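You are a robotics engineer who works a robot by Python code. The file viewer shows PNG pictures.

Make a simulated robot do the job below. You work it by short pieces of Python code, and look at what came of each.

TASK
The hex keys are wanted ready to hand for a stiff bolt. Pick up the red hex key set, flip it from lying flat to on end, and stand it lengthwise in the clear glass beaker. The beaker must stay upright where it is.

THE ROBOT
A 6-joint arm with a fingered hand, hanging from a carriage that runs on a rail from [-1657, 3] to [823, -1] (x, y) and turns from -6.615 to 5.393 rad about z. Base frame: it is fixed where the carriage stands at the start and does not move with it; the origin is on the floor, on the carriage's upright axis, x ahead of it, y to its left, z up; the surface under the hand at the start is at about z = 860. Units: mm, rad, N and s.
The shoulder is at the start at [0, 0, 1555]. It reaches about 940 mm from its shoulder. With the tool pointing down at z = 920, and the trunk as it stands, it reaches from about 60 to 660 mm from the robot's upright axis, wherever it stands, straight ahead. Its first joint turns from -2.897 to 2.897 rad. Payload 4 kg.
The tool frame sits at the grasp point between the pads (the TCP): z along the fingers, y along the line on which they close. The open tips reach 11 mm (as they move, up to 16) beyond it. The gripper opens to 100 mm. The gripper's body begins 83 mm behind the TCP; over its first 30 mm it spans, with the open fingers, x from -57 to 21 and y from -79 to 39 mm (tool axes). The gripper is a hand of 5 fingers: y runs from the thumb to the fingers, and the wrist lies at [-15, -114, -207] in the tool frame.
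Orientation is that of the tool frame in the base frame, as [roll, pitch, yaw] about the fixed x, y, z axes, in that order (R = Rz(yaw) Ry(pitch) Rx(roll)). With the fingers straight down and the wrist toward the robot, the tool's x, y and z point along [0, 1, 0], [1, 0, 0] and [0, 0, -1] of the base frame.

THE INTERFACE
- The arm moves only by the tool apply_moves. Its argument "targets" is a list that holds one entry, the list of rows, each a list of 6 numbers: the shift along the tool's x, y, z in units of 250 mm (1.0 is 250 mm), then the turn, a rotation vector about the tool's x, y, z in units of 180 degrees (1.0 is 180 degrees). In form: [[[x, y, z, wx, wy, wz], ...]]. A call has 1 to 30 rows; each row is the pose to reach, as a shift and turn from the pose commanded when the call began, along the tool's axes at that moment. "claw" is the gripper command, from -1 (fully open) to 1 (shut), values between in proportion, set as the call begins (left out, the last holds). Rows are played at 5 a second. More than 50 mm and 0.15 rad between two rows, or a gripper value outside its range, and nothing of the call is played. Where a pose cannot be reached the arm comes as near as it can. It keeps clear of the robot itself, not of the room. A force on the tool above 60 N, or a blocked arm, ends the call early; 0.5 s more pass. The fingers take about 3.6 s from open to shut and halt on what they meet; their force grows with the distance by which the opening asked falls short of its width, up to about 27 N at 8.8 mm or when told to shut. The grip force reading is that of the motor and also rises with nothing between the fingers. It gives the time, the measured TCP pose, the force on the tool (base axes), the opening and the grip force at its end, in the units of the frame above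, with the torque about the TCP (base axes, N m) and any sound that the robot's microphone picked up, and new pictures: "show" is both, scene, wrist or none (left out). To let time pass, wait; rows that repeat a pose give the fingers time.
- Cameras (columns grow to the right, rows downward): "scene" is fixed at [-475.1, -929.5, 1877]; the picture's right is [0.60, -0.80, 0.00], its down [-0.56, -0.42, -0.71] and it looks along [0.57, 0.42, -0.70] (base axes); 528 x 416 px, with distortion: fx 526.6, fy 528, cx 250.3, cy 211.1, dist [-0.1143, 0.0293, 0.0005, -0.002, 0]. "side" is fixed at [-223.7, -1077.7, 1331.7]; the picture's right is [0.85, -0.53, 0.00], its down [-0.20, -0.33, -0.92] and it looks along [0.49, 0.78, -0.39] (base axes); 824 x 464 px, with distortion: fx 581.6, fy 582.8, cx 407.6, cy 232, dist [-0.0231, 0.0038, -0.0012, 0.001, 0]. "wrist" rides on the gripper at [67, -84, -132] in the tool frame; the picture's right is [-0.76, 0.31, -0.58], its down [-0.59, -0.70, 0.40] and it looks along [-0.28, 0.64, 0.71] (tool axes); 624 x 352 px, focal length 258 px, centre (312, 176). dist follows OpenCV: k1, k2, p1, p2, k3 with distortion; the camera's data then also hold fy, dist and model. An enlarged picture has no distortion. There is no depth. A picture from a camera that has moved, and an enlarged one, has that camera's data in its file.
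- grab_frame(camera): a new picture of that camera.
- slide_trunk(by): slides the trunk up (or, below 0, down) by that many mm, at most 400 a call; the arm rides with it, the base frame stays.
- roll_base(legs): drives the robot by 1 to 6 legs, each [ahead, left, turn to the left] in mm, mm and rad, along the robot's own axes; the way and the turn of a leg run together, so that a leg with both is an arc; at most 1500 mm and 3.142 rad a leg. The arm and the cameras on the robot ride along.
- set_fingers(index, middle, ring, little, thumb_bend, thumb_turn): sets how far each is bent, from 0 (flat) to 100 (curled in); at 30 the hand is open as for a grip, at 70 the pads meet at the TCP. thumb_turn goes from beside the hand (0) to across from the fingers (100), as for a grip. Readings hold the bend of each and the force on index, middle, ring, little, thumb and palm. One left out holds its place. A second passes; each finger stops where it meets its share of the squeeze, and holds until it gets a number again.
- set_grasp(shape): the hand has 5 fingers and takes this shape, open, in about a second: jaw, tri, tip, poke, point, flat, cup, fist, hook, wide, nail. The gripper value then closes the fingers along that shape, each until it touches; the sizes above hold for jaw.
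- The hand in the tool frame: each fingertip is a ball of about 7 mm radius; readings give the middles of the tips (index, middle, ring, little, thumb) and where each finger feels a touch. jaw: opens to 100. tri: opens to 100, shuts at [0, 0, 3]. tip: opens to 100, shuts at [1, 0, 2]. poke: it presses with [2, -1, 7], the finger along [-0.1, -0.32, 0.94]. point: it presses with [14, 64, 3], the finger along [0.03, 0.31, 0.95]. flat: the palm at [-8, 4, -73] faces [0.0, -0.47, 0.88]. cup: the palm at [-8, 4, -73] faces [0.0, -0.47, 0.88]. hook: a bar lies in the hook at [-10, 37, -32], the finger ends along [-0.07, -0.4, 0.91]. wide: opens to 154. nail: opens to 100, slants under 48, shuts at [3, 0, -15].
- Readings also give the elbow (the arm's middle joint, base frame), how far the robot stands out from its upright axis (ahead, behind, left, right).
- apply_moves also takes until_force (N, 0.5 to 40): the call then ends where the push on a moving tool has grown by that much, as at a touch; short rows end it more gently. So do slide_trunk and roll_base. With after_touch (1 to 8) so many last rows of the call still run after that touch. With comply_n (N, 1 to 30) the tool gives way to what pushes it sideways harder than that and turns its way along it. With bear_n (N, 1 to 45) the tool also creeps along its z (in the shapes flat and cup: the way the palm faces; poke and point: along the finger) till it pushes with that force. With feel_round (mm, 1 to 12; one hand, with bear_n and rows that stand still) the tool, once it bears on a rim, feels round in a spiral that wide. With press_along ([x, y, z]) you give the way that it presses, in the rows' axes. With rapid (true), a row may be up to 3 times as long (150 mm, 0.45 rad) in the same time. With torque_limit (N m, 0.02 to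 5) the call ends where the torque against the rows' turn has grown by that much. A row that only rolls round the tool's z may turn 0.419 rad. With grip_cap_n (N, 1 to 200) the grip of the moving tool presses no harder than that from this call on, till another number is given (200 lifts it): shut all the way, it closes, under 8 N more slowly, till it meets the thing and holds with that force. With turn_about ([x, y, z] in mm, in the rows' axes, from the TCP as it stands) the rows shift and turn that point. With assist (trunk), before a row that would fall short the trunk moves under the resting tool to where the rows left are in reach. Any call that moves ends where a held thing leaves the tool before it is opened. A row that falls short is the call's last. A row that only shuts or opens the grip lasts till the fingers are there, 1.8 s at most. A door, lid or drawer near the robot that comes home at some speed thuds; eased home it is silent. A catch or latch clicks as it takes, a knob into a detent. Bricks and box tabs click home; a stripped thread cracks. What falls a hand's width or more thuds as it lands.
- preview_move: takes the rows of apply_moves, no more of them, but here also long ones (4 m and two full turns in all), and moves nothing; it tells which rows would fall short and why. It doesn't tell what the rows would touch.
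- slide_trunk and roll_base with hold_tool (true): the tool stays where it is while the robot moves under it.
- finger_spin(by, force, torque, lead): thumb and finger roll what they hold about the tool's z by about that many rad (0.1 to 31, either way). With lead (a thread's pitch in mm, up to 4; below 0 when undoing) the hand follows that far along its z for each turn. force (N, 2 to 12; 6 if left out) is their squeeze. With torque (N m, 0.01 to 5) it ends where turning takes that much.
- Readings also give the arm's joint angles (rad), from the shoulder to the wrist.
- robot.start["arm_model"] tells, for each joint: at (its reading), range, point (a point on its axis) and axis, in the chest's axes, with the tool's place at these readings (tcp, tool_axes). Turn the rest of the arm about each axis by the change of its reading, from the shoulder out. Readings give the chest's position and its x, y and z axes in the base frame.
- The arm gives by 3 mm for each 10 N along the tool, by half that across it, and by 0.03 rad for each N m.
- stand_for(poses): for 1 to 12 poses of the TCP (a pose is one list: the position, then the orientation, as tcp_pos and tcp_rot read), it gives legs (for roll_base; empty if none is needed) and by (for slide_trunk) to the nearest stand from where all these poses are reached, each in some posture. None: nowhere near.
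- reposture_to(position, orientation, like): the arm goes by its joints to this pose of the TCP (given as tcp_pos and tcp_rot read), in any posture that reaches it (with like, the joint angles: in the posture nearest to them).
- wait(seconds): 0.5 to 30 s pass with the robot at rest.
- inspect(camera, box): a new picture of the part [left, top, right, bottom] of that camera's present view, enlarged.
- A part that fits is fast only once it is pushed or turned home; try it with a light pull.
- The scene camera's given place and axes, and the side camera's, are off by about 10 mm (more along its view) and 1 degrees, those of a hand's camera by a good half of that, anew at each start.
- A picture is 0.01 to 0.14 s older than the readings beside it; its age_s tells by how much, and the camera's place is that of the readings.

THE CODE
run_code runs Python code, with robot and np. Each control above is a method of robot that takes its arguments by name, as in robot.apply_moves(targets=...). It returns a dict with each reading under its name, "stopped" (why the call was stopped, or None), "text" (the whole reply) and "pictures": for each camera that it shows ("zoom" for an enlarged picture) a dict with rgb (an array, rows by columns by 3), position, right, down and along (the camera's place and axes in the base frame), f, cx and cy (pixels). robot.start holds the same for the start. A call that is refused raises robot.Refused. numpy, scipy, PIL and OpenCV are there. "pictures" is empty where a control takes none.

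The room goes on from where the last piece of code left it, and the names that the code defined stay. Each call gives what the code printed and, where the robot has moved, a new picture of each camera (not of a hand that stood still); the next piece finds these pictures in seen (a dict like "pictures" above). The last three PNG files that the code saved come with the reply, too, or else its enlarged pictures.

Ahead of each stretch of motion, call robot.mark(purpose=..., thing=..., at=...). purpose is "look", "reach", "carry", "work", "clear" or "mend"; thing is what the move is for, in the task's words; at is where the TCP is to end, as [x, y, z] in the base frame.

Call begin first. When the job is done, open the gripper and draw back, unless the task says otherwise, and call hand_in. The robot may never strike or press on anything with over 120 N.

Request:
begin()

```text
The code runs in /workdir/runs/start0.
time_s: 0.0
tcp_pos: [184.5, -454.3, 980.9]
tcp_rot: [-3.141, 0.002, 1.572]
wrist_force: [-0.1, 0.2, -0.2]
ft_torque: [-0.03, 0.0, -0.01]
finger_gap: 99.9
finger_force: 0.1
shape: jaw
bend: [30.0, 30.0, 30.0, 30.0, 30.0, 98.0]
finger forces: [0.1, 0.0, 0.0, 0.1, 0.0, 0.1]
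fingertips: [[5.9, 54.8, 0.0], [-11.3, 56.4, 4.6], [-28.3, 56.9, 0.1], [-43.9, 53.5, -21.3], [-0.4, -58.2, 2.9]]
joint angles: [1.585, 0.511, 0.0, 0.965, -1.459, -0.922, -0.155]
elbow: [-2.3, -211.5, 1248.9]
trunk travel left (down, up): [-508.0, 92.0]
robot x, y, heading: [-2.0, 1.6, -0.004]
stands out: [274.0, 94.0, 94.0, 517.0]
chest position: [-1.2, -0.2, 1555.8]
chest axes: [[1.0, 0.0, 0.0], [0.0, 1.0, 0.0], [0.0, 0.0, 1.0]]
at 0 s; pictures: scene, wrist, side
```

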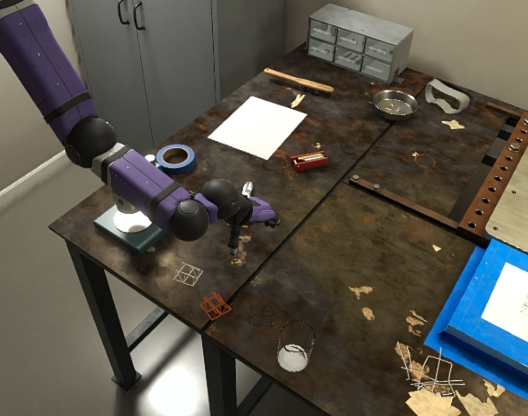

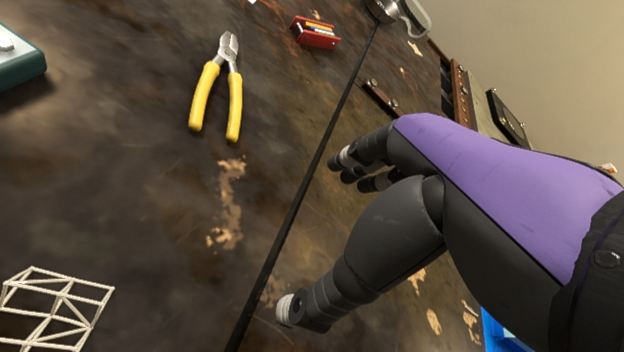

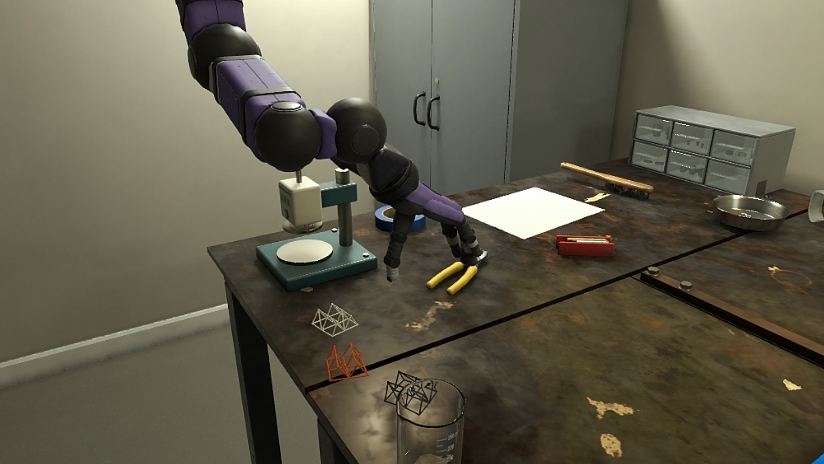

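```python
import numpy as np, cv2, json
from PIL import Image
print({k:(v if k!='pictures' else None) for k,v in robot.start.items()})
for k,p in robot.start['pictures'].items():
    print(k,{a:b for a,b in p.items() if a!='rgb'})
z1=robot.inspect(camera='scene',box=[280,135,345,187])
z2=robot.inspect(camera='side',box=[535,215,635,275])
z3=robot.inspect(camera='wrist',box=[270,0,370,60])
for z in (z1,z2,z3):
    p=z['pictures']['zoom']; print(p['rgb'].shape,{a:b for a,b in p.items() if a!='rgb'})
```

```text
{'stopped': None, 'text': 'time_s: 0.0\ntcp_pos: [184.5, -454.3, 980.9]\ntcp_rot: [-3.141, 0.002, 1.572]\nwrist_force: [-0.1, 0.2, -0.2]\nft_torque: [-0.03, 0.0, -0.01]\nfinger_gap: 99.9\nfinger_force: 0.1\nshape: jaw\nbend: [30.0, 30.0, 30.0, 30.0, 30.0, 98.0]\nfinger forces: [0.1, 0.0, 0.0, 0.1, 0.0, 0.1]\nfingertips: [[5.9, 54.8, 0.0], [-11.3, 56.4, 4.6], [-28.3, 56.9, 0.1], [-43.9, 53.5, -21.3], [-0.4, -58.2, 2.9]]\njoint angles: [1.585, 0.511, 0.0, 0.965, -1.459, -0.922, -0.155]\nelbow: [-2.3, -211.5, 1248.9]\ntrunk travel left (down, up): [-508.0, 92.0]\nrobot x, y, heading: [-2.0, 1.6, -0.004]\nstands out: [274.0, 94.0, 94.0, 517.0]\nchest position: [-1.2, -0.2, 1555.8]\nchest axes: [[1.0, 0.0, 0.0], [0.0, 1.0, 0.0], [0.0, 0.0, 1.0]]', 'time_s': 0.0, 'tcp_pos': [184.5, -454.3, 980.9], 'tcp_rot': [-3.141, 0.002, 1.572], 'wrist_force': [-0.1, 0.2, -0.2], 'ft_torque': [-0.03, 0.0, -0.01], 'finger_gap': 99.9, 'finger_force': 0.1, 'shape': 'jaw', 'bend': [30.0, 30.0, 30.0, 30.0, 30.0, 98.0], 'finger forces': [0.1, 0.0, 0.0, 0.1, 0.0, 0.1], 'fingertips': [[5.9, 54.8, 0.0], [-11.3, 56.4, 4.6], [-28.3, 56.9, 0.1], [-43.9, 53.5, -21.3], [-0.4, -58.2, 2.9]], 'joint angles': [1.585, 0.511, 0.0, 0.965, -1.459, -0.922, -0.155], 'elbow': [-2.3, -211.5, 1248.9], 'trunk travel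 left (down, up)': [-508.0, 92.0], 'robot x, y, heading': [-2.0, 1.6, -0.004], 'stands out': [274.0, 94.0, 94.0, 517.0], 'chest position': [-1.2, -0.2, 1555.8], 'chest axes': [[1.0, 0.0, 0.0], [0.0, 1.0, 0.0], [0.0, 0.0, 1.0]], 'pictures': None, 'arm_model': {'at': [1.58406, 0.51121, 0.0, 0.96604, -1.45997, -0.92066, -0.15533], 'range': [[-2.86234, 2.86234], [-1.15192, 2.16421], [0.0, 0.0], [0.03491, 2.56563], [-1.46608, 1.46608], [-2.00713, 2.00713], [-3.00197, 3.00197]], 'point': [[0.0, 0.0, 102.8], [0.0, 0.0, 0.0], [-0.7, -54.5, -97.1], [-2.9, -214.2, -305.4], [-6.1, -459.3, -366.1], [71.4, -469.0, -366.9], [113.5, -469.0, -422.8]], 'axis': [[0.0, 0.0, -1.0], [-0.9999, 0.0133, 0.0], [0.0, 0.0, 0.0], [-0.9999, 0.0133, 0.0], [0.0012, 0.0935, -0.9956], [-0.1238, -0.9879, -0.0929], [0.6016, -0.0002, -0.7988]], 'slides': [False, False, False, False, False, False, False], 'tcp': [185.5, -454.0, -573.8], 'tool_axes': [[0.0002, 1.0, -0.0001], [1.0, -0.0002, -0.0003], [-0.0003, -0.0001, -1.0]]}}
scene {'position': array([-475.1, -929.5, 1877. ]), 'right': array([ 0.5952, -0.8036,  0.    ]), 'down': array([-0.565 , -0.4185, -0.711 ]), 'along': array([ 0.5714,  0.4232, -0.7031]), 'f': 526.6, 'cx': 250.3, 'cy': 211.1, 'fy': 528.0, 'dist': array([-0.1143,  0.0293,  0.0005, -0.002 ,  0.    ]), 'model': 'radial', 'age_s': 0.042}
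wrist {'position': array([ 101.3, -388. , 1113. ]), 'right': array([ 0.3074, -0.7567,  0.577 ]), 'down': array([-0.7024, -0.5894, -0.3989]), 'along': array([ 0.6419, -0.2827, -0.7127]), 'f': 258.0, 'cx': 312.0, 'cy': 176.0, 'age_s': 0.016}
side {'position': array([ -223.7, -1077.7,  1331.7]), 'right': array([ 0.8497, -0.5273,  0.    ]), 'down': array([-0.2038, -0.3284, -0.9223]), 'along': array([ 0.4863,  0.7836, -0.3865]), 'f': 581.6, 'cx': 407.6, 'cy': 232.0, 'fy': 582.8, 'dist': array([-0.0231,  0.0038, -0.0012,  0.001 ,  0.    ]), 'model': 'radial', 'age_s': 0.027}
(419, 528, 3) {'position': array([-475.1, -929.5, 1877. ]), 'right': array([ 0.5952, -0.8036,  0.    ]), 'down': array([-0.565 , -0.4185, -0.711 ]), 'along': array([ 0.5714,  0.4232, -0.7031]), 'f': 4203.5, 'cx': -235.8, 'cy': 610.1, 'age_s': 0.042}
(460, 824, 3) {'position': array([ -223.7, -1077.7,  1331.7]), 'right': array([ 0.8497, -0.5273,  0.    ]), 'down': array([-0.2038, -0.3284, -0.9223]), 'along': array([ 0.4863,  0.7836, -0.3865]), 'f': 4447.1, 'cx': -947.1, 'cy': 129.6, 'age_s': 0.027}
(352, 624, 3) {'position': array([ 101.3, -388. , 1113. ]), 'right': array([ 0.3074, -0.7567,  0.577 ]), 'down': array([-0.7024, -0.5894, -0.3989]), 'along': array([ 0.6419, -0.2827, -0.7127]), 'f': 1513.7, 'cx': 265.1, 'cy': 1032.5, 'age_s': 0.016}
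at 0 s; pictures: 002_zoom.png, 003_zoom.png, 004_zoom.png
```

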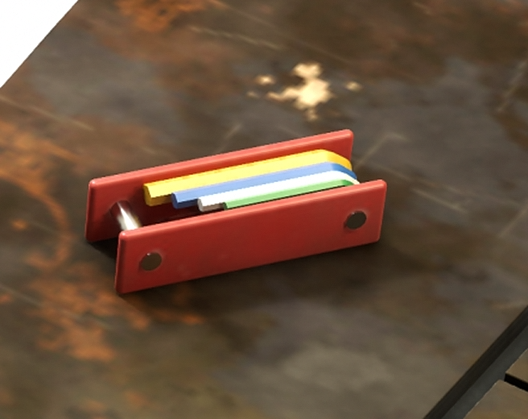

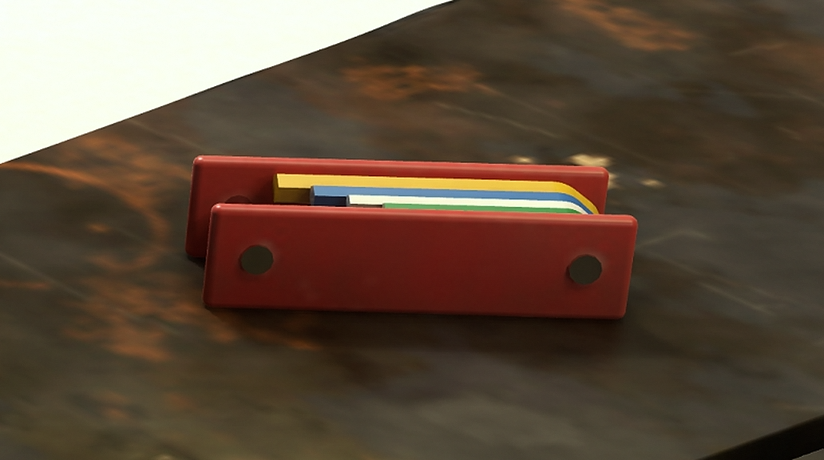

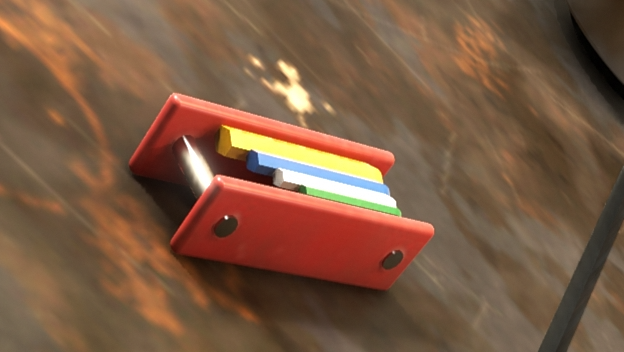

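```python
Z1,Z2,Z3=[z['pictures']['zoom'] for z in (z1,z2,z3)]
b1=robot.inspect(camera='scene',box=[250,305,345,380])['pictures']['zoom']
b2=robot.inspect(camera='side',box=[340,360,525,464])['pictures']['zoom']
b3=robot.inspect(camera='side',box=[330,160,560,310])['pictures']['zoom']
for p in (b1,b2,b3): print(p['rgb'].shape,{a:b for a,b in p.items() if a!='rgb'})
```

```text
(419, 528, 3) {'position': array([-475.1, -929.5, 1877. ]), 'right': array([ 0.5952, -0.8036,  0.    ]), 'down': array([-0.565 , -0.4185, -0.711 ]), 'along': array([ 0.5714,  0.4232, -0.7031]), 'f': 2859.6, 'cx': 3.1, 'cy': -510.5, 'age_s': 0.042}
(460, 824, 3) {'position': array([ -223.7, -1077.7,  1331.7]), 'right': array([ 0.8497, -0.5273,  0.    ]), 'down': array([-0.2038, -0.3284, -0.9223]), 'along': array([ 0.4863,  0.7836, -0.3865]), 'f': 2550.2, 'cx': 302.6, 'cy': -561.2, 'age_s': 0.027}
(460, 824, 3) {'position': array([ -223.7, -1077.7,  1331.7]), 'right': array([ 0.8497, -0.5273,  0.    ]), 'down': array([-0.2038, -0.3284, -0.9223]), 'along': array([ 0.4863,  0.7836, -0.3865]), 'f': 1784.7, 'cx': 297.0, 'cy': 220.4, 'age_s': 0.027}
at 0 s; pictures: 005_zoom.png, 006_zoom.png, 007_zoom.png
```

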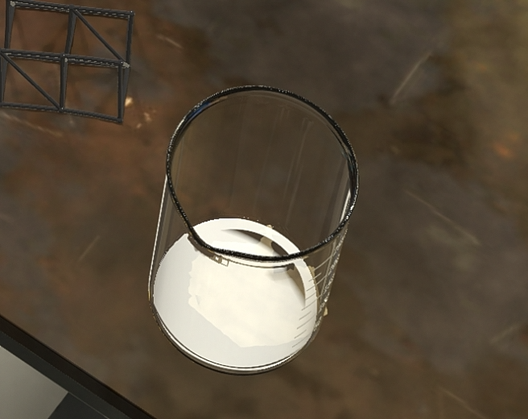

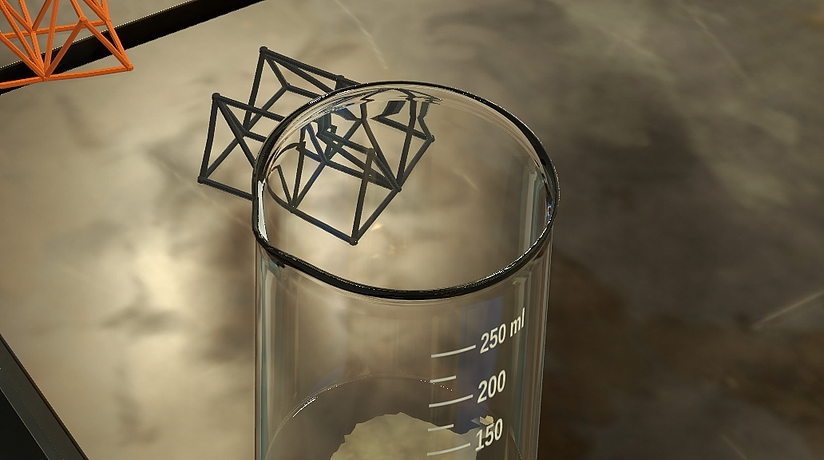

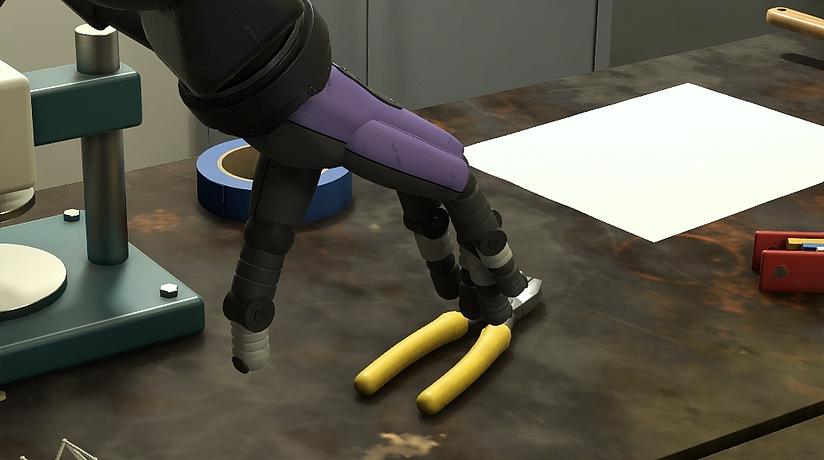

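```python
from scipy.spatial.transform import Rotation as Rot
from scipy.optimize import least_squares
np.set_printoptions(precision=2,suppress=True)
def ray(p,u,v):
    x=(u-p['cx'])/p['f']; y=(v-p['cy'])/p.get('fy',p['f'])
    if 'dist' in p:
        q=cv2.undistortPoints(np.array([[[x,y]]],float),np.eye(3),np.array(p['dist'],float))[0,0]; x,y=q
    d=np.array(p['along'])+x*np.array(p['right'])+y*np.array(p['down'])
    return np.array(p['position'],float),d/np.linalg.norm(d)
def onz(p,u,v,z):
    o,d=ray(p,u,v); return o+d*(z-o[2])/d[2]
def tri(rs):
    A=np.zeros((3,3));b=np.zeros(3)
    for o,d in rs:
        M=np.eye(3)-np.outer(d,d);A+=M;b+=M@o
    x=np.linalg.solve(A,b)
    return x,[np.linalg.norm(np.cross(x-o,d)) for o,d in rs]
def proj(p,X):
    X=np.array(X,float)-p['position']
    z=X@p['along'];x=X@p['right']/z;y=X@p['down']/z
    if 'dist' in p:
        k1,k2,p1,p2,k3=p['dist'];r2=x*x+y*y;s=1+k1*r2+k2*r2*r2+k3*r2**3
        x,y=x*s+2*p1*x*y+p2*(r2+2*x*x),y*s+p1*(r2+2*y*y)+2*p2*x*y
    return np.array([p['cx']+p['f']*x,p['cy']+p.get('fy',p['f'])*y]).T
pts={'nTL':[(120,232),(212,205),(217,176)],'nTR':[(386,180),(637,216),(434,225)],'nBL':[(116,295),(204,307),(171,251)],'nBR':[(380,241),(626,318),(386,290)],
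'fTL':[(90,179),(193,156),(174,93)],'fTR':[(352,129),(609,168),(394,152)],'fBL':[(86,242),(186,257),(129,171)],'rivL':[(150,261),(256,260),(225,226)],'rivR':[(356,219),(585,270),(392,260)]}
for k,v in pts.items():
    rs=[ray(p,*uv) for p,uv in zip((Z1,Z2,Z3),v)]
    print(k,*tri(rs), [onz(p,*uv,860)[:2] for p,uv in zip((Z1,Z2,Z3),v)] if 'B' in k else '')
print(tri([ray(b1,262,173),ray(b2,406,188)]))
print(onz(b1,236,296,860))
S=robot.start['pictures']
for k in S: Image.fromarray(S[k]['rgb']).resize((S[k]['rgb'].shape[1]*2,S[k]['rgb'].shape[0]*2),Image.LANCZOS).save(f'{k}_2x.png')
```

```text
nTL [ 569.22 -342.99  883.02] [np.float64(22.017655678780955), np.float64(12.36942559968661), np.float64(10.967143193023078)] 
nTR [ 651.66 -406.27  884.66] [np.float64(21.317215742286894), np.float64(13.28088547647037), np.float64(9.334482148892294)] 
nBL [ 567.58 -344.79  855.45] [np.float64(22.18354555710243), np.float64(12.768882318750297), np.float64(10.715512972405646)] [array([ 563.44, -323.31]), array([ 554.25, -371.18]), array([ 560.76, -356.  ])]
nBR [ 650.42 -408.05  857.1 ] [np.float64(21.5403107207246), np.float64(13.465733565763864), np.float64(9.282828740769142)] [array([ 649.11, -386.25]), array([ 638.89, -431.33]), array([ 644.42, -417.02])]
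fTL [ 589.19 -317.07  882.51] [np.float64(22.31723956365462), np.float64(11.964612465886075), np.float64(11.59536071726916)] 
fTR [ 671.82 -380.44  883.89] [np.float64(21.905164931456873), np.float64(13.340859488289203), np.float64(9.840395898584115)] 
fBL [ 588.   -318.57  854.31] [np.float64(22.604691792749094), np.float64(12.43081442811677), np.float64(11.372997761899175)] [array([ 582.53, -297.36]), array([ 572.47, -346.78]), array([ 578.55, -331.15])]
rivL [ 575.6  -353.14  870.08] [np.float64(22.103018235982766), np.float64(12.732879368790012), np.float64(10.674346354811734)] 
rivR [ 639.96 -402.14  871.09] [np.float64(21.73549759133011), np.float64(13.362401319439318), np.float64(9.65799756347416)] 
(array([  68.94, -652.62,  911.46]), [np.float64(1.6414334094299763), np.float64(1.6414334094300365)])
[  43.21 -659.7   860.  ]
at 0 s; pictures: scene_2x.png, wrist_2x.png, side_2x.png
```

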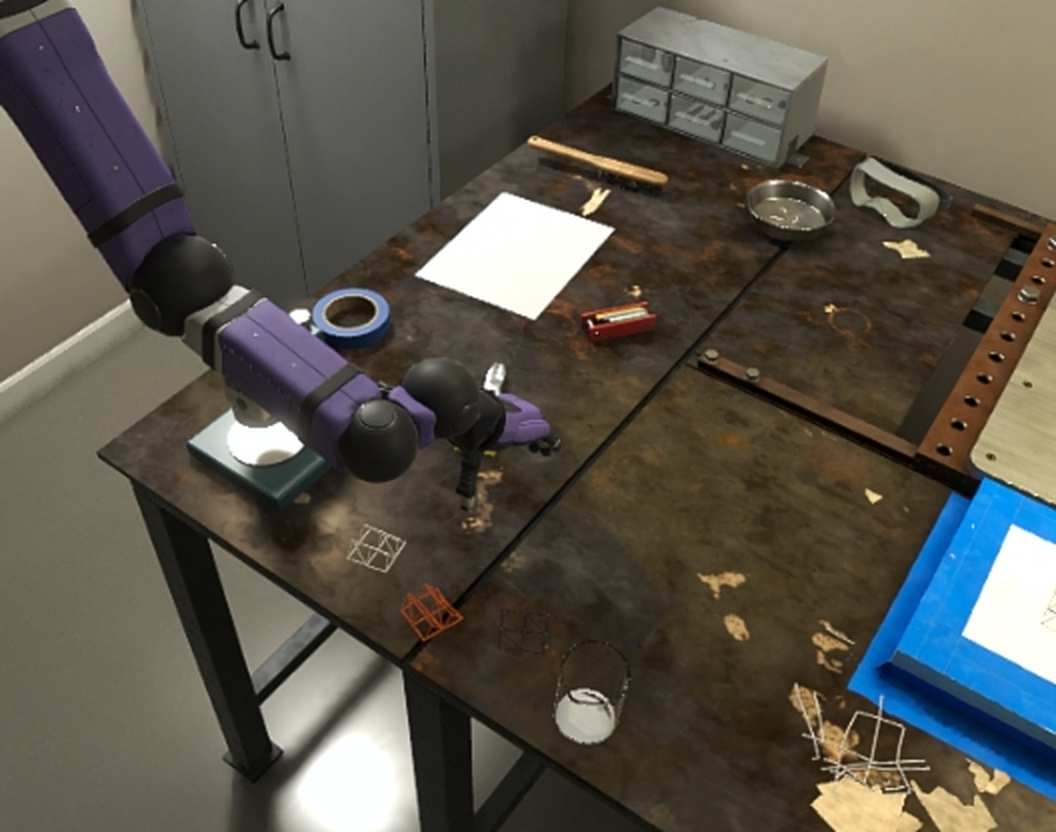

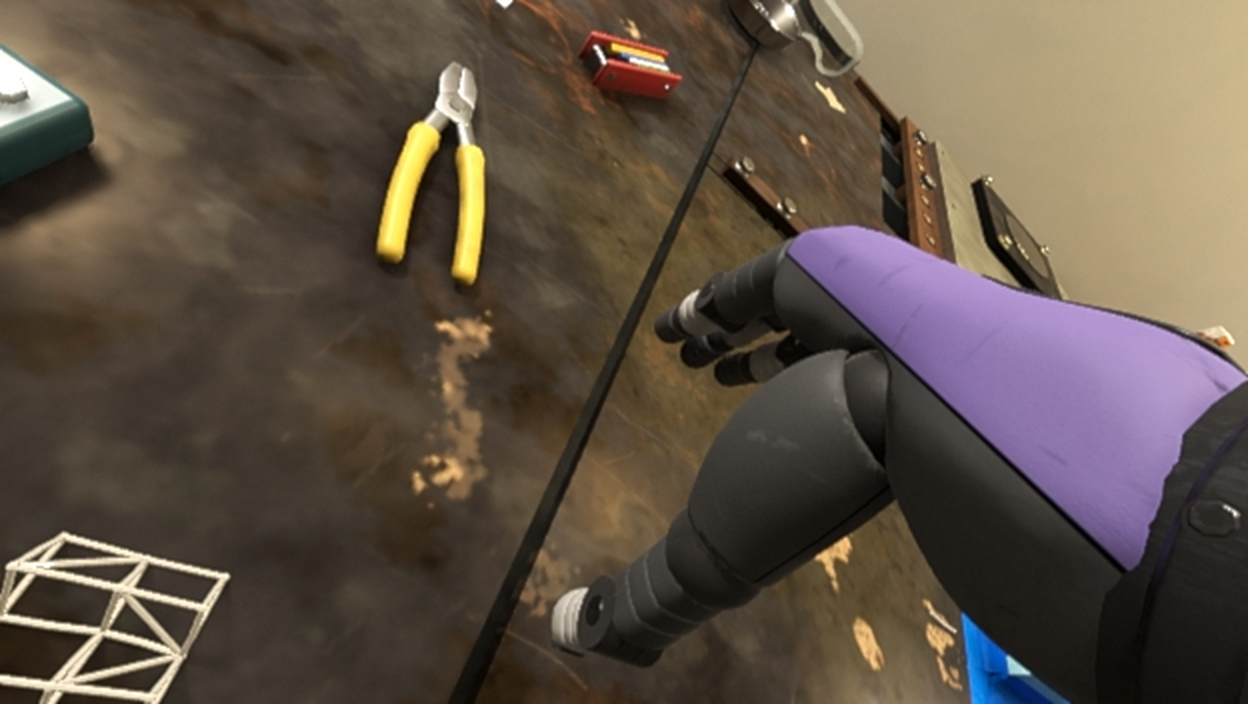

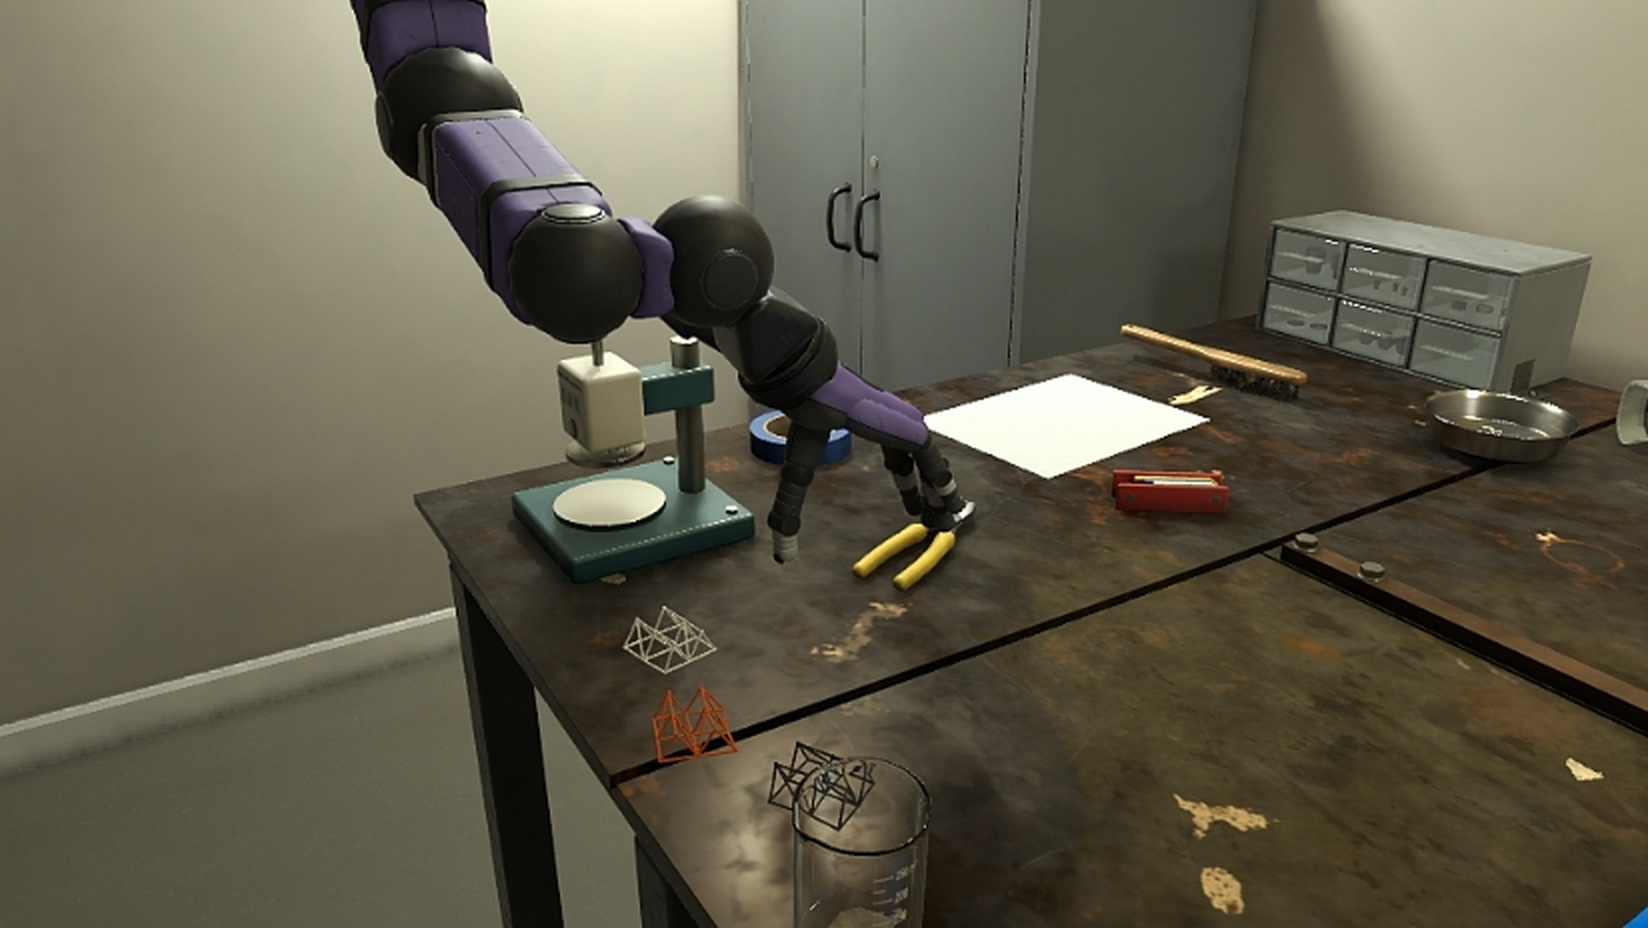

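```python
import time
def mosaic(cam,n=4,scale=3):
    base=robot.grab_frame(camera=cam)['pictures'][cam]
    H,W=base['rgb'].shape[:2]
    f=base['f']*scale; m=30*scale
    OW,OH=int(W*scale+2*m),int(H*scale+2*m)
    cx=base['cx']*scale+m; cy=base['cy']*scale+m
    acc=np.zeros((OH,OW,3),np.float32);wt=np.zeros((OH,OW),np.float32)
    for i in range(n):
        for j in range(n):
            box=[max(0,i*W/n-8),max(0,j*H/n-6),min(W,(i+1)*W/n+8),min(H,(j+1)*H/n+6)]
            p=robot.inspect(camera=cam,box=[int(b) for b in box])['pictures']['zoom']
            s=f/p['f']
            A=np.array([[s,0,cx-s*p['cx']],[0,s,cy-s*p['cy']]])
            h,w=p['rgb'].shape[:2]
            ww=np.minimum.outer(np.minimum(np.arange(h),np.arange(h)[::-1]),np.minimum(np.arange(w),np.arange(w)[::-1])).astype(np.float32).clip(0,20)
            a=cv2.warpAffine(p['rgb'].astype(np.float32),A,(OW,OH));b=cv2.warpAffine(ww,A,(OW,OH))
            acc+=a*b[...,None];wt+=b
    out={k:p[k] for k in('position','right','down','along')}
    out.update(f=f,cx=cx,cy=cy,rgb=(acc/np.maximum(wt,1e-6)[...,None]).clip(0,255).astype(np.uint8))
    return out
t=time.time()
M={c:mosaic(c) for c in('scene','side','wrist')}
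print(time.time()-t)
def ortho(p,x0,x1,y0,y1,z=860,res=1.0):
    xs=np.arange(x0,x1,res);ys=np.arange(y1,y0,-res)
    X,Y=np.meshgrid(xs,ys)
    P=np.stack([X.ravel(),Y.ravel(),np.full(X.size,z)],1)
    uv=proj(p,P).reshape(X.shape+(2,)).astype(np.float32)
    dz=((P-p['position'])@p['along']).reshape(X.shape)
    uv[dz<10]=-100
    return cv2.remap(p['rgb'],uv[...,0],uv[...,1],cv2.INTER_LINEAR)
O={c:ortho(M[c],-100,1100,-1000,50) for c in M}
for c in O: Image.fromarray(O[c]).save(f'o_{c}.png')
```

```text
28.307367086410522
at 0 s; pictures: o_scene.png, o_side.png, o_wrist.png
```

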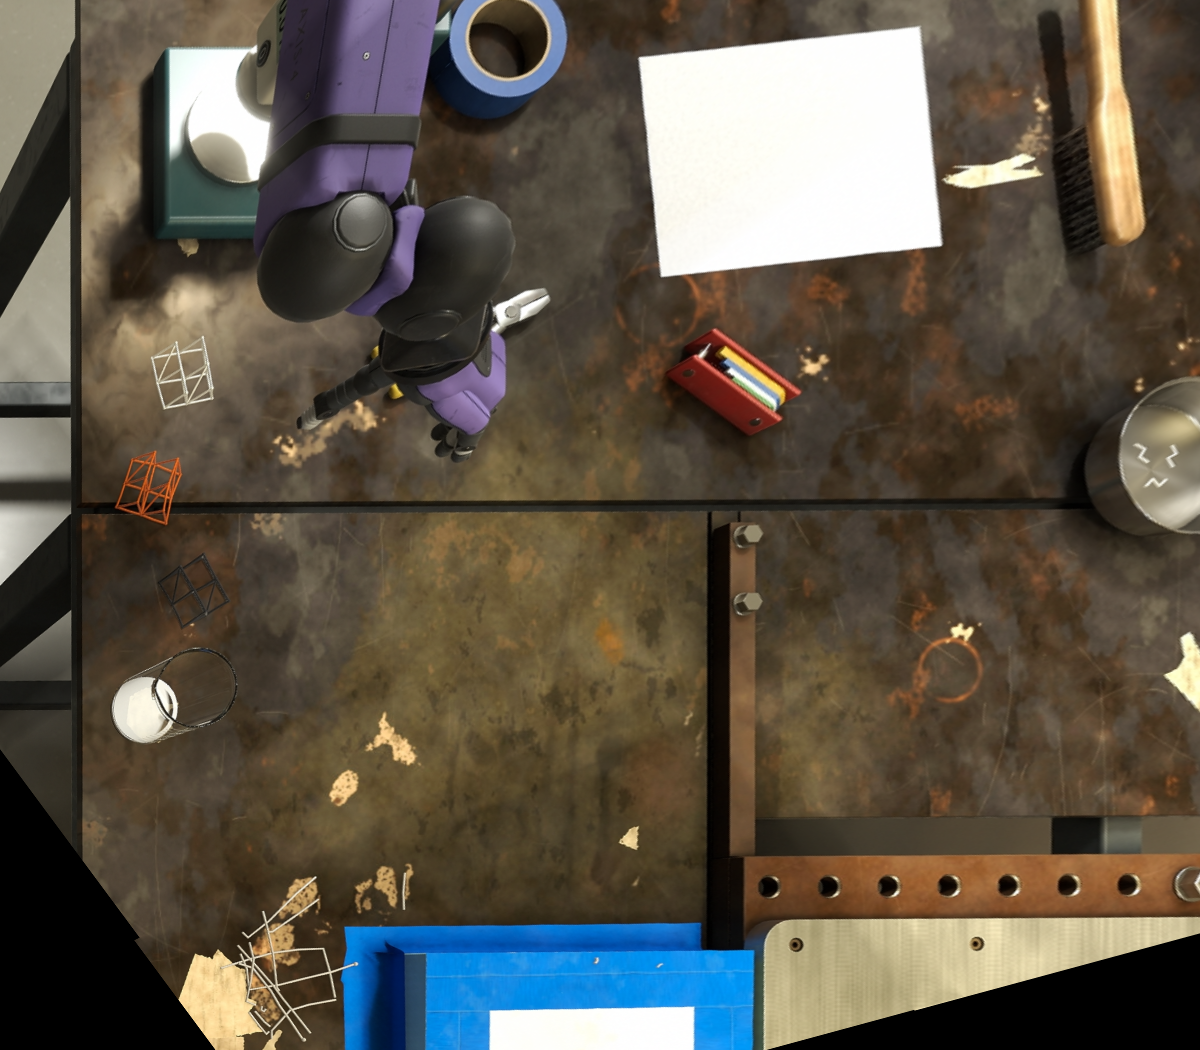

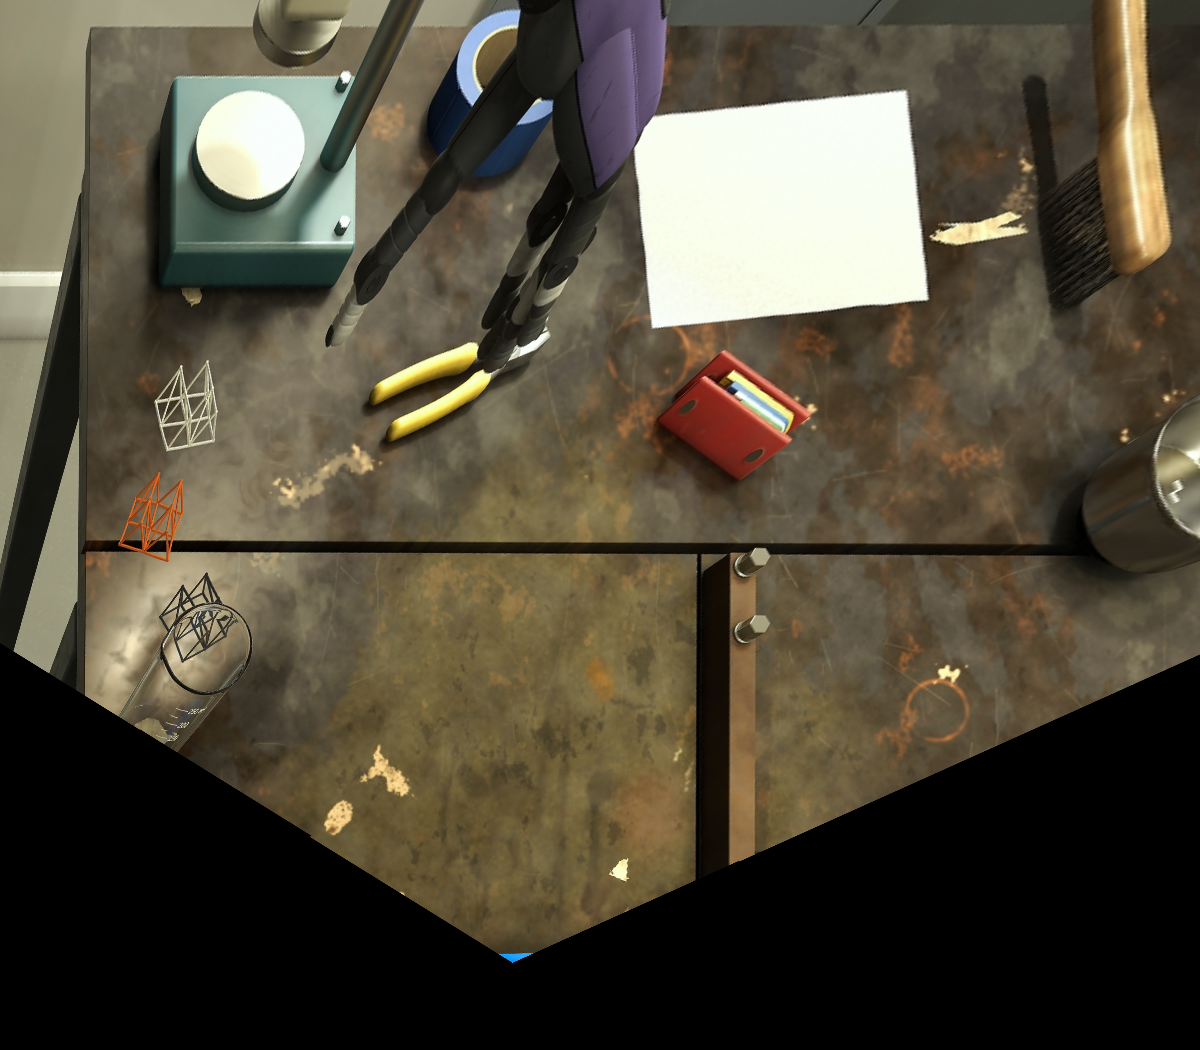

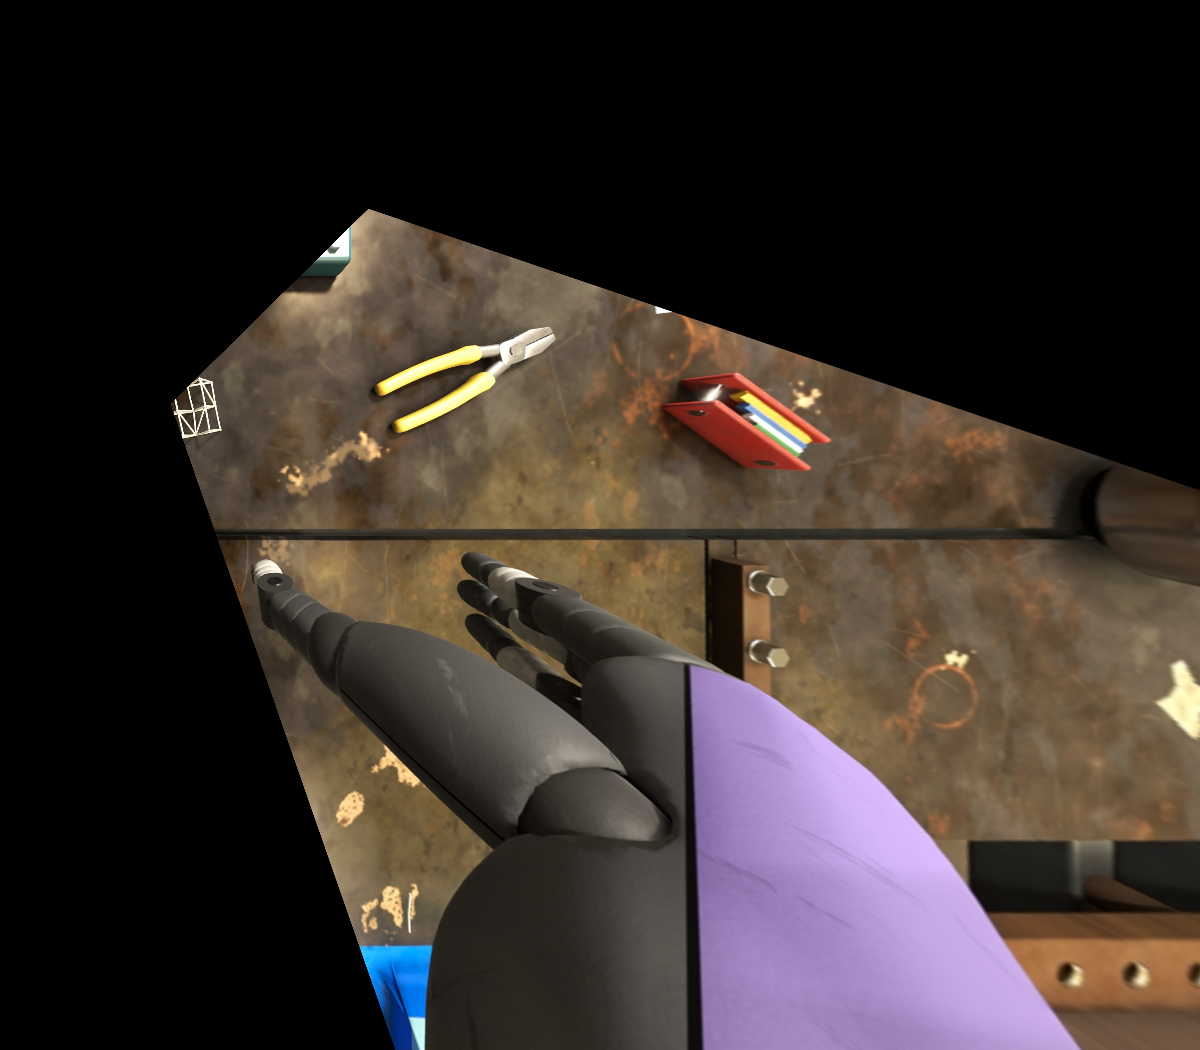

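```python
def hp(im):
    g=np.log(im.astype(np.float32)+8)
    return cv2.GaussianBlur(g,(0,0),1.2)-cv2.GaussianBlur(g,(0,0),8)
def match(A,B,c,guess,r=24,s=22):
    x,y=c;gx,gy=int(x+guess[0]),int(y+guess[1])
    if min(x-r,y-r,gx-r-s,gy-r-s)<0: return None
    T=A[y-r:y+r+1,x-r:x+r+1];I=B[gy-r-s:gy+r+s+1,gx-r-s:gx+r+s+1]
    if T.shape[:2]!=(2*r+1,)*2 or I.shape[:2]!=(2*(r+s)+1,)*2: return None
    C=cv2.matchTemplate(I,T,cv2.TM_CCOEFF_NORMED);_,mx,_,(u,v)=cv2.minMaxLoc(C)
    if not(0<u<2*s and 0<v<2*s): return None
    du=0.5*(C[v,u-1]-C[v,u+1])/(C[v,u-1]-2*C[v,u]+C[v,u+1]);dv=0.5*(C[v-1,u]-C[v+1,u])/(C[v-1,u]-2*C[v,u]+C[v+1,u])
    return (gx+u-s+du,gy+v-s+dv,mx)
Hh={c:hp(O[c]) for c in O}
cands=[(293,455),(360,425),(268,535),(392,745),(344,788),(385,888),(608,640),(515,560),(630,838),(962,635),(905,700),(985,408),(825,292),(913,280),(635,375),(662,275),(940,244),(920,30),(990,172),(1040,110),(190,262),(1165,360),(560,700),(645,625),(1030,575),(590,470),(420,560),(830,360),(920,600),(520,465),(780,475),(680,720),(450,700),(500,800),(880,450),(1080,690),(940,780),(230,420)]
obs=[]
def o2w(u,v): return np.array([u-100,50-v,860.])
for c in cands:
    a=match(Hh['scene'],Hh['side'],c,(-6,45));b=match(Hh['scene'],Hh['wrist'],c,(0,28))
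    d={'scene':proj(M['scene'],o2w(*c))}
    if a and a[2]>0.6: d['side']=proj(M['side'],o2w(*a[:2]))
    if b and b[2]>0.6: d['wrist']=proj(M['wrist'],o2w(*b[:2]))
    print(c, None if not a else np.array(a)-[*c,0], None if not b else np.array(b)-[*c,0])
    if len(d)>1: obs.append((o2w(*c),d))
R0=Rot.from_euler('xyz',robot.start['tcp_rot']).as_matrix();P0=np.array(robot.start['tcp_pos'])
tips=np.array(robot.start['fingertips'])@R0.T+P0
def crop(p,uv,w,h,s):
    x0,y0=uv[0]-w/2,uv[1]-h/2
    A=np.array([[s,0,-s*x0],[0,s,-s*y0]])
    q=dict(p);q['rgb']=cv2.warpAffine(p['rgb'],A,(int(w*s),int(h*s)),flags=cv2.INTER_CUBIC);q['f']=p['f']*s;q['cx']=(p['cx']-x0)*s;q['cy']=(p['cy']-y0)*s
    return q
def gam(im,g=0.6): return (255*(im/255.)**g).astype(np.uint8)
FT={}
for c,(w,h,s) in {'scene':(260,200,4),'side':(450,300,2.5),'wrist':(600,700,1.5)}.items():
    q=crop(M[c],proj(M[c],P0),w,h,s);FT[c]=q;im=gam(q['rgb'])
    for t in tips:
        uv=proj(q,t);r=7*q['f']/((t-q['position'])@q['along']);cv2.circle(im,tuple(int(a) for a in uv),int(r),(0,255,0),1);print(c,uv,r)
    Image.fromarray(im).save(f'ft_{c}.png')
```

```text
(293, 455) [-1.21 41.69  0.96] [ 6.73 29.33  0.97]
(360, 425) [-2.94 43.66  0.94] [ 4.49 30.9   0.95]
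(268, 535) [-0.94 39.54  0.83] [ 7.2  26.28  0.49]
(392, 745) [-5.92 31.61  0.99] [ 3.38 23.89  0.72]
(344, 788) [-4.85 28.86  0.74] [ 6.95 20.27  0.91]
(385, 888) [-6.09 26.96  0.04] [ 5.73 19.79  0.97]
(608, 640) [-9.45 37.44  0.98] [ 9.56 20.15  0.22]
(515, 560) [-7.47 39.4   0.97] None
(630, 838) [-10.16  31.72   0.97] None
(962, 635) [-13.07  41.61   0.98] [-5.58 27.14  0.97]
(905, 700) [-12.57  39.26   0.98] [-3.7  25.73  0.96]
(985, 408) [-13.9   48.78   0.97] [-10.16  33.18   0.29]
(825, 292) [-12.22  52.15   0.98] None
(913, 280) [-13.35  53.28   0.98] None
(635, 375) [-8.91 47.16  0.98] [-3.15 32.64  0.98]
(662, 275) [-8.7  51.19  0.99] [-1.88 21.18  0.2 ]
(940, 244) [-14.07  53.66   0.99] None
(920, 30) [-13.37  63.71   0.99] None
(990, 172) [-13.16  57.17   0.97] None
(1040, 110) [-15.13  60.54   0.96] None
(190, 262) [ 3.48 49.33  0.9 ] None
(1165, 360) None None
(560, 700) [-8.88 35.05  0.98] None
(645, 625) [-9.89 38.5   0.98] None
(1030, 575) [-13.63  43.94   0.97] [-7.74 28.61  0.95]
(590, 470) [-8.25 42.11  0.95] [-0.93 29.68  0.97]
(420, 560) [-5.44 38.38  0.95] [ 3.61 26.48  0.93]
(830, 360) [-7.13 42.85  0.42] [-7.81 34.17  0.71]
(920, 600) [-12.84  41.82   0.97] [-5.63 27.37  0.95]
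(520, 465) [-7.2  42.37  0.94] [ 0.63 29.79  0.97]
(780, 475) [-11.46  43.87   0.91] [-5.   29.85  0.97]
(680, 720) [-10.88  36.18   0.99] None
(450, 700) [-6.76 33.86  0.98] None
(500, 800) [-8.32 31.06  0.88] [ 0.34 17.47  0.39]
(880, 450) [-12.66  46.64   0.97] [-7.28 31.36  0.96]
(1080, 690) None [-5.87 26.71  0.91]
(940, 780) [-13.5   60.76   0.03] [-1.54 23.6   0.53]
(230, 420) [ 1.36 42.48  0.92] [ 8.19 31.13  0.91]
scene [660.02 220.58] 35.61796779886297
scene [735.97 269.63] 35.708448518387485
scene [810.02 289.84] 36.001368698472476
scene [871.85 258.62] 36.705797427101466
scene [337.5  597.78] 37.5949557723077
side [780.73 301.23] 35.7572034817632
side [838.87 352.05] 36.220896391361784
side [895.06 361.82] 36.86868409760352
side [935.73 291.03] 37.880240714355786
side [295.88 461.98] 38.40661726959486
wrist [522.05 242.01] 40.67296985309752
wrist [579.5  304.37] 38.89057605345322
wrist [664.43 347.41] 38.53873712221908
wrist [813.94 368.58] 41.0786129877771
wrist [279.23 962.04] 61.98441602924702
at 0 s; pictures: ft_scene.png, ft_side.png, ft_wrist.png
```

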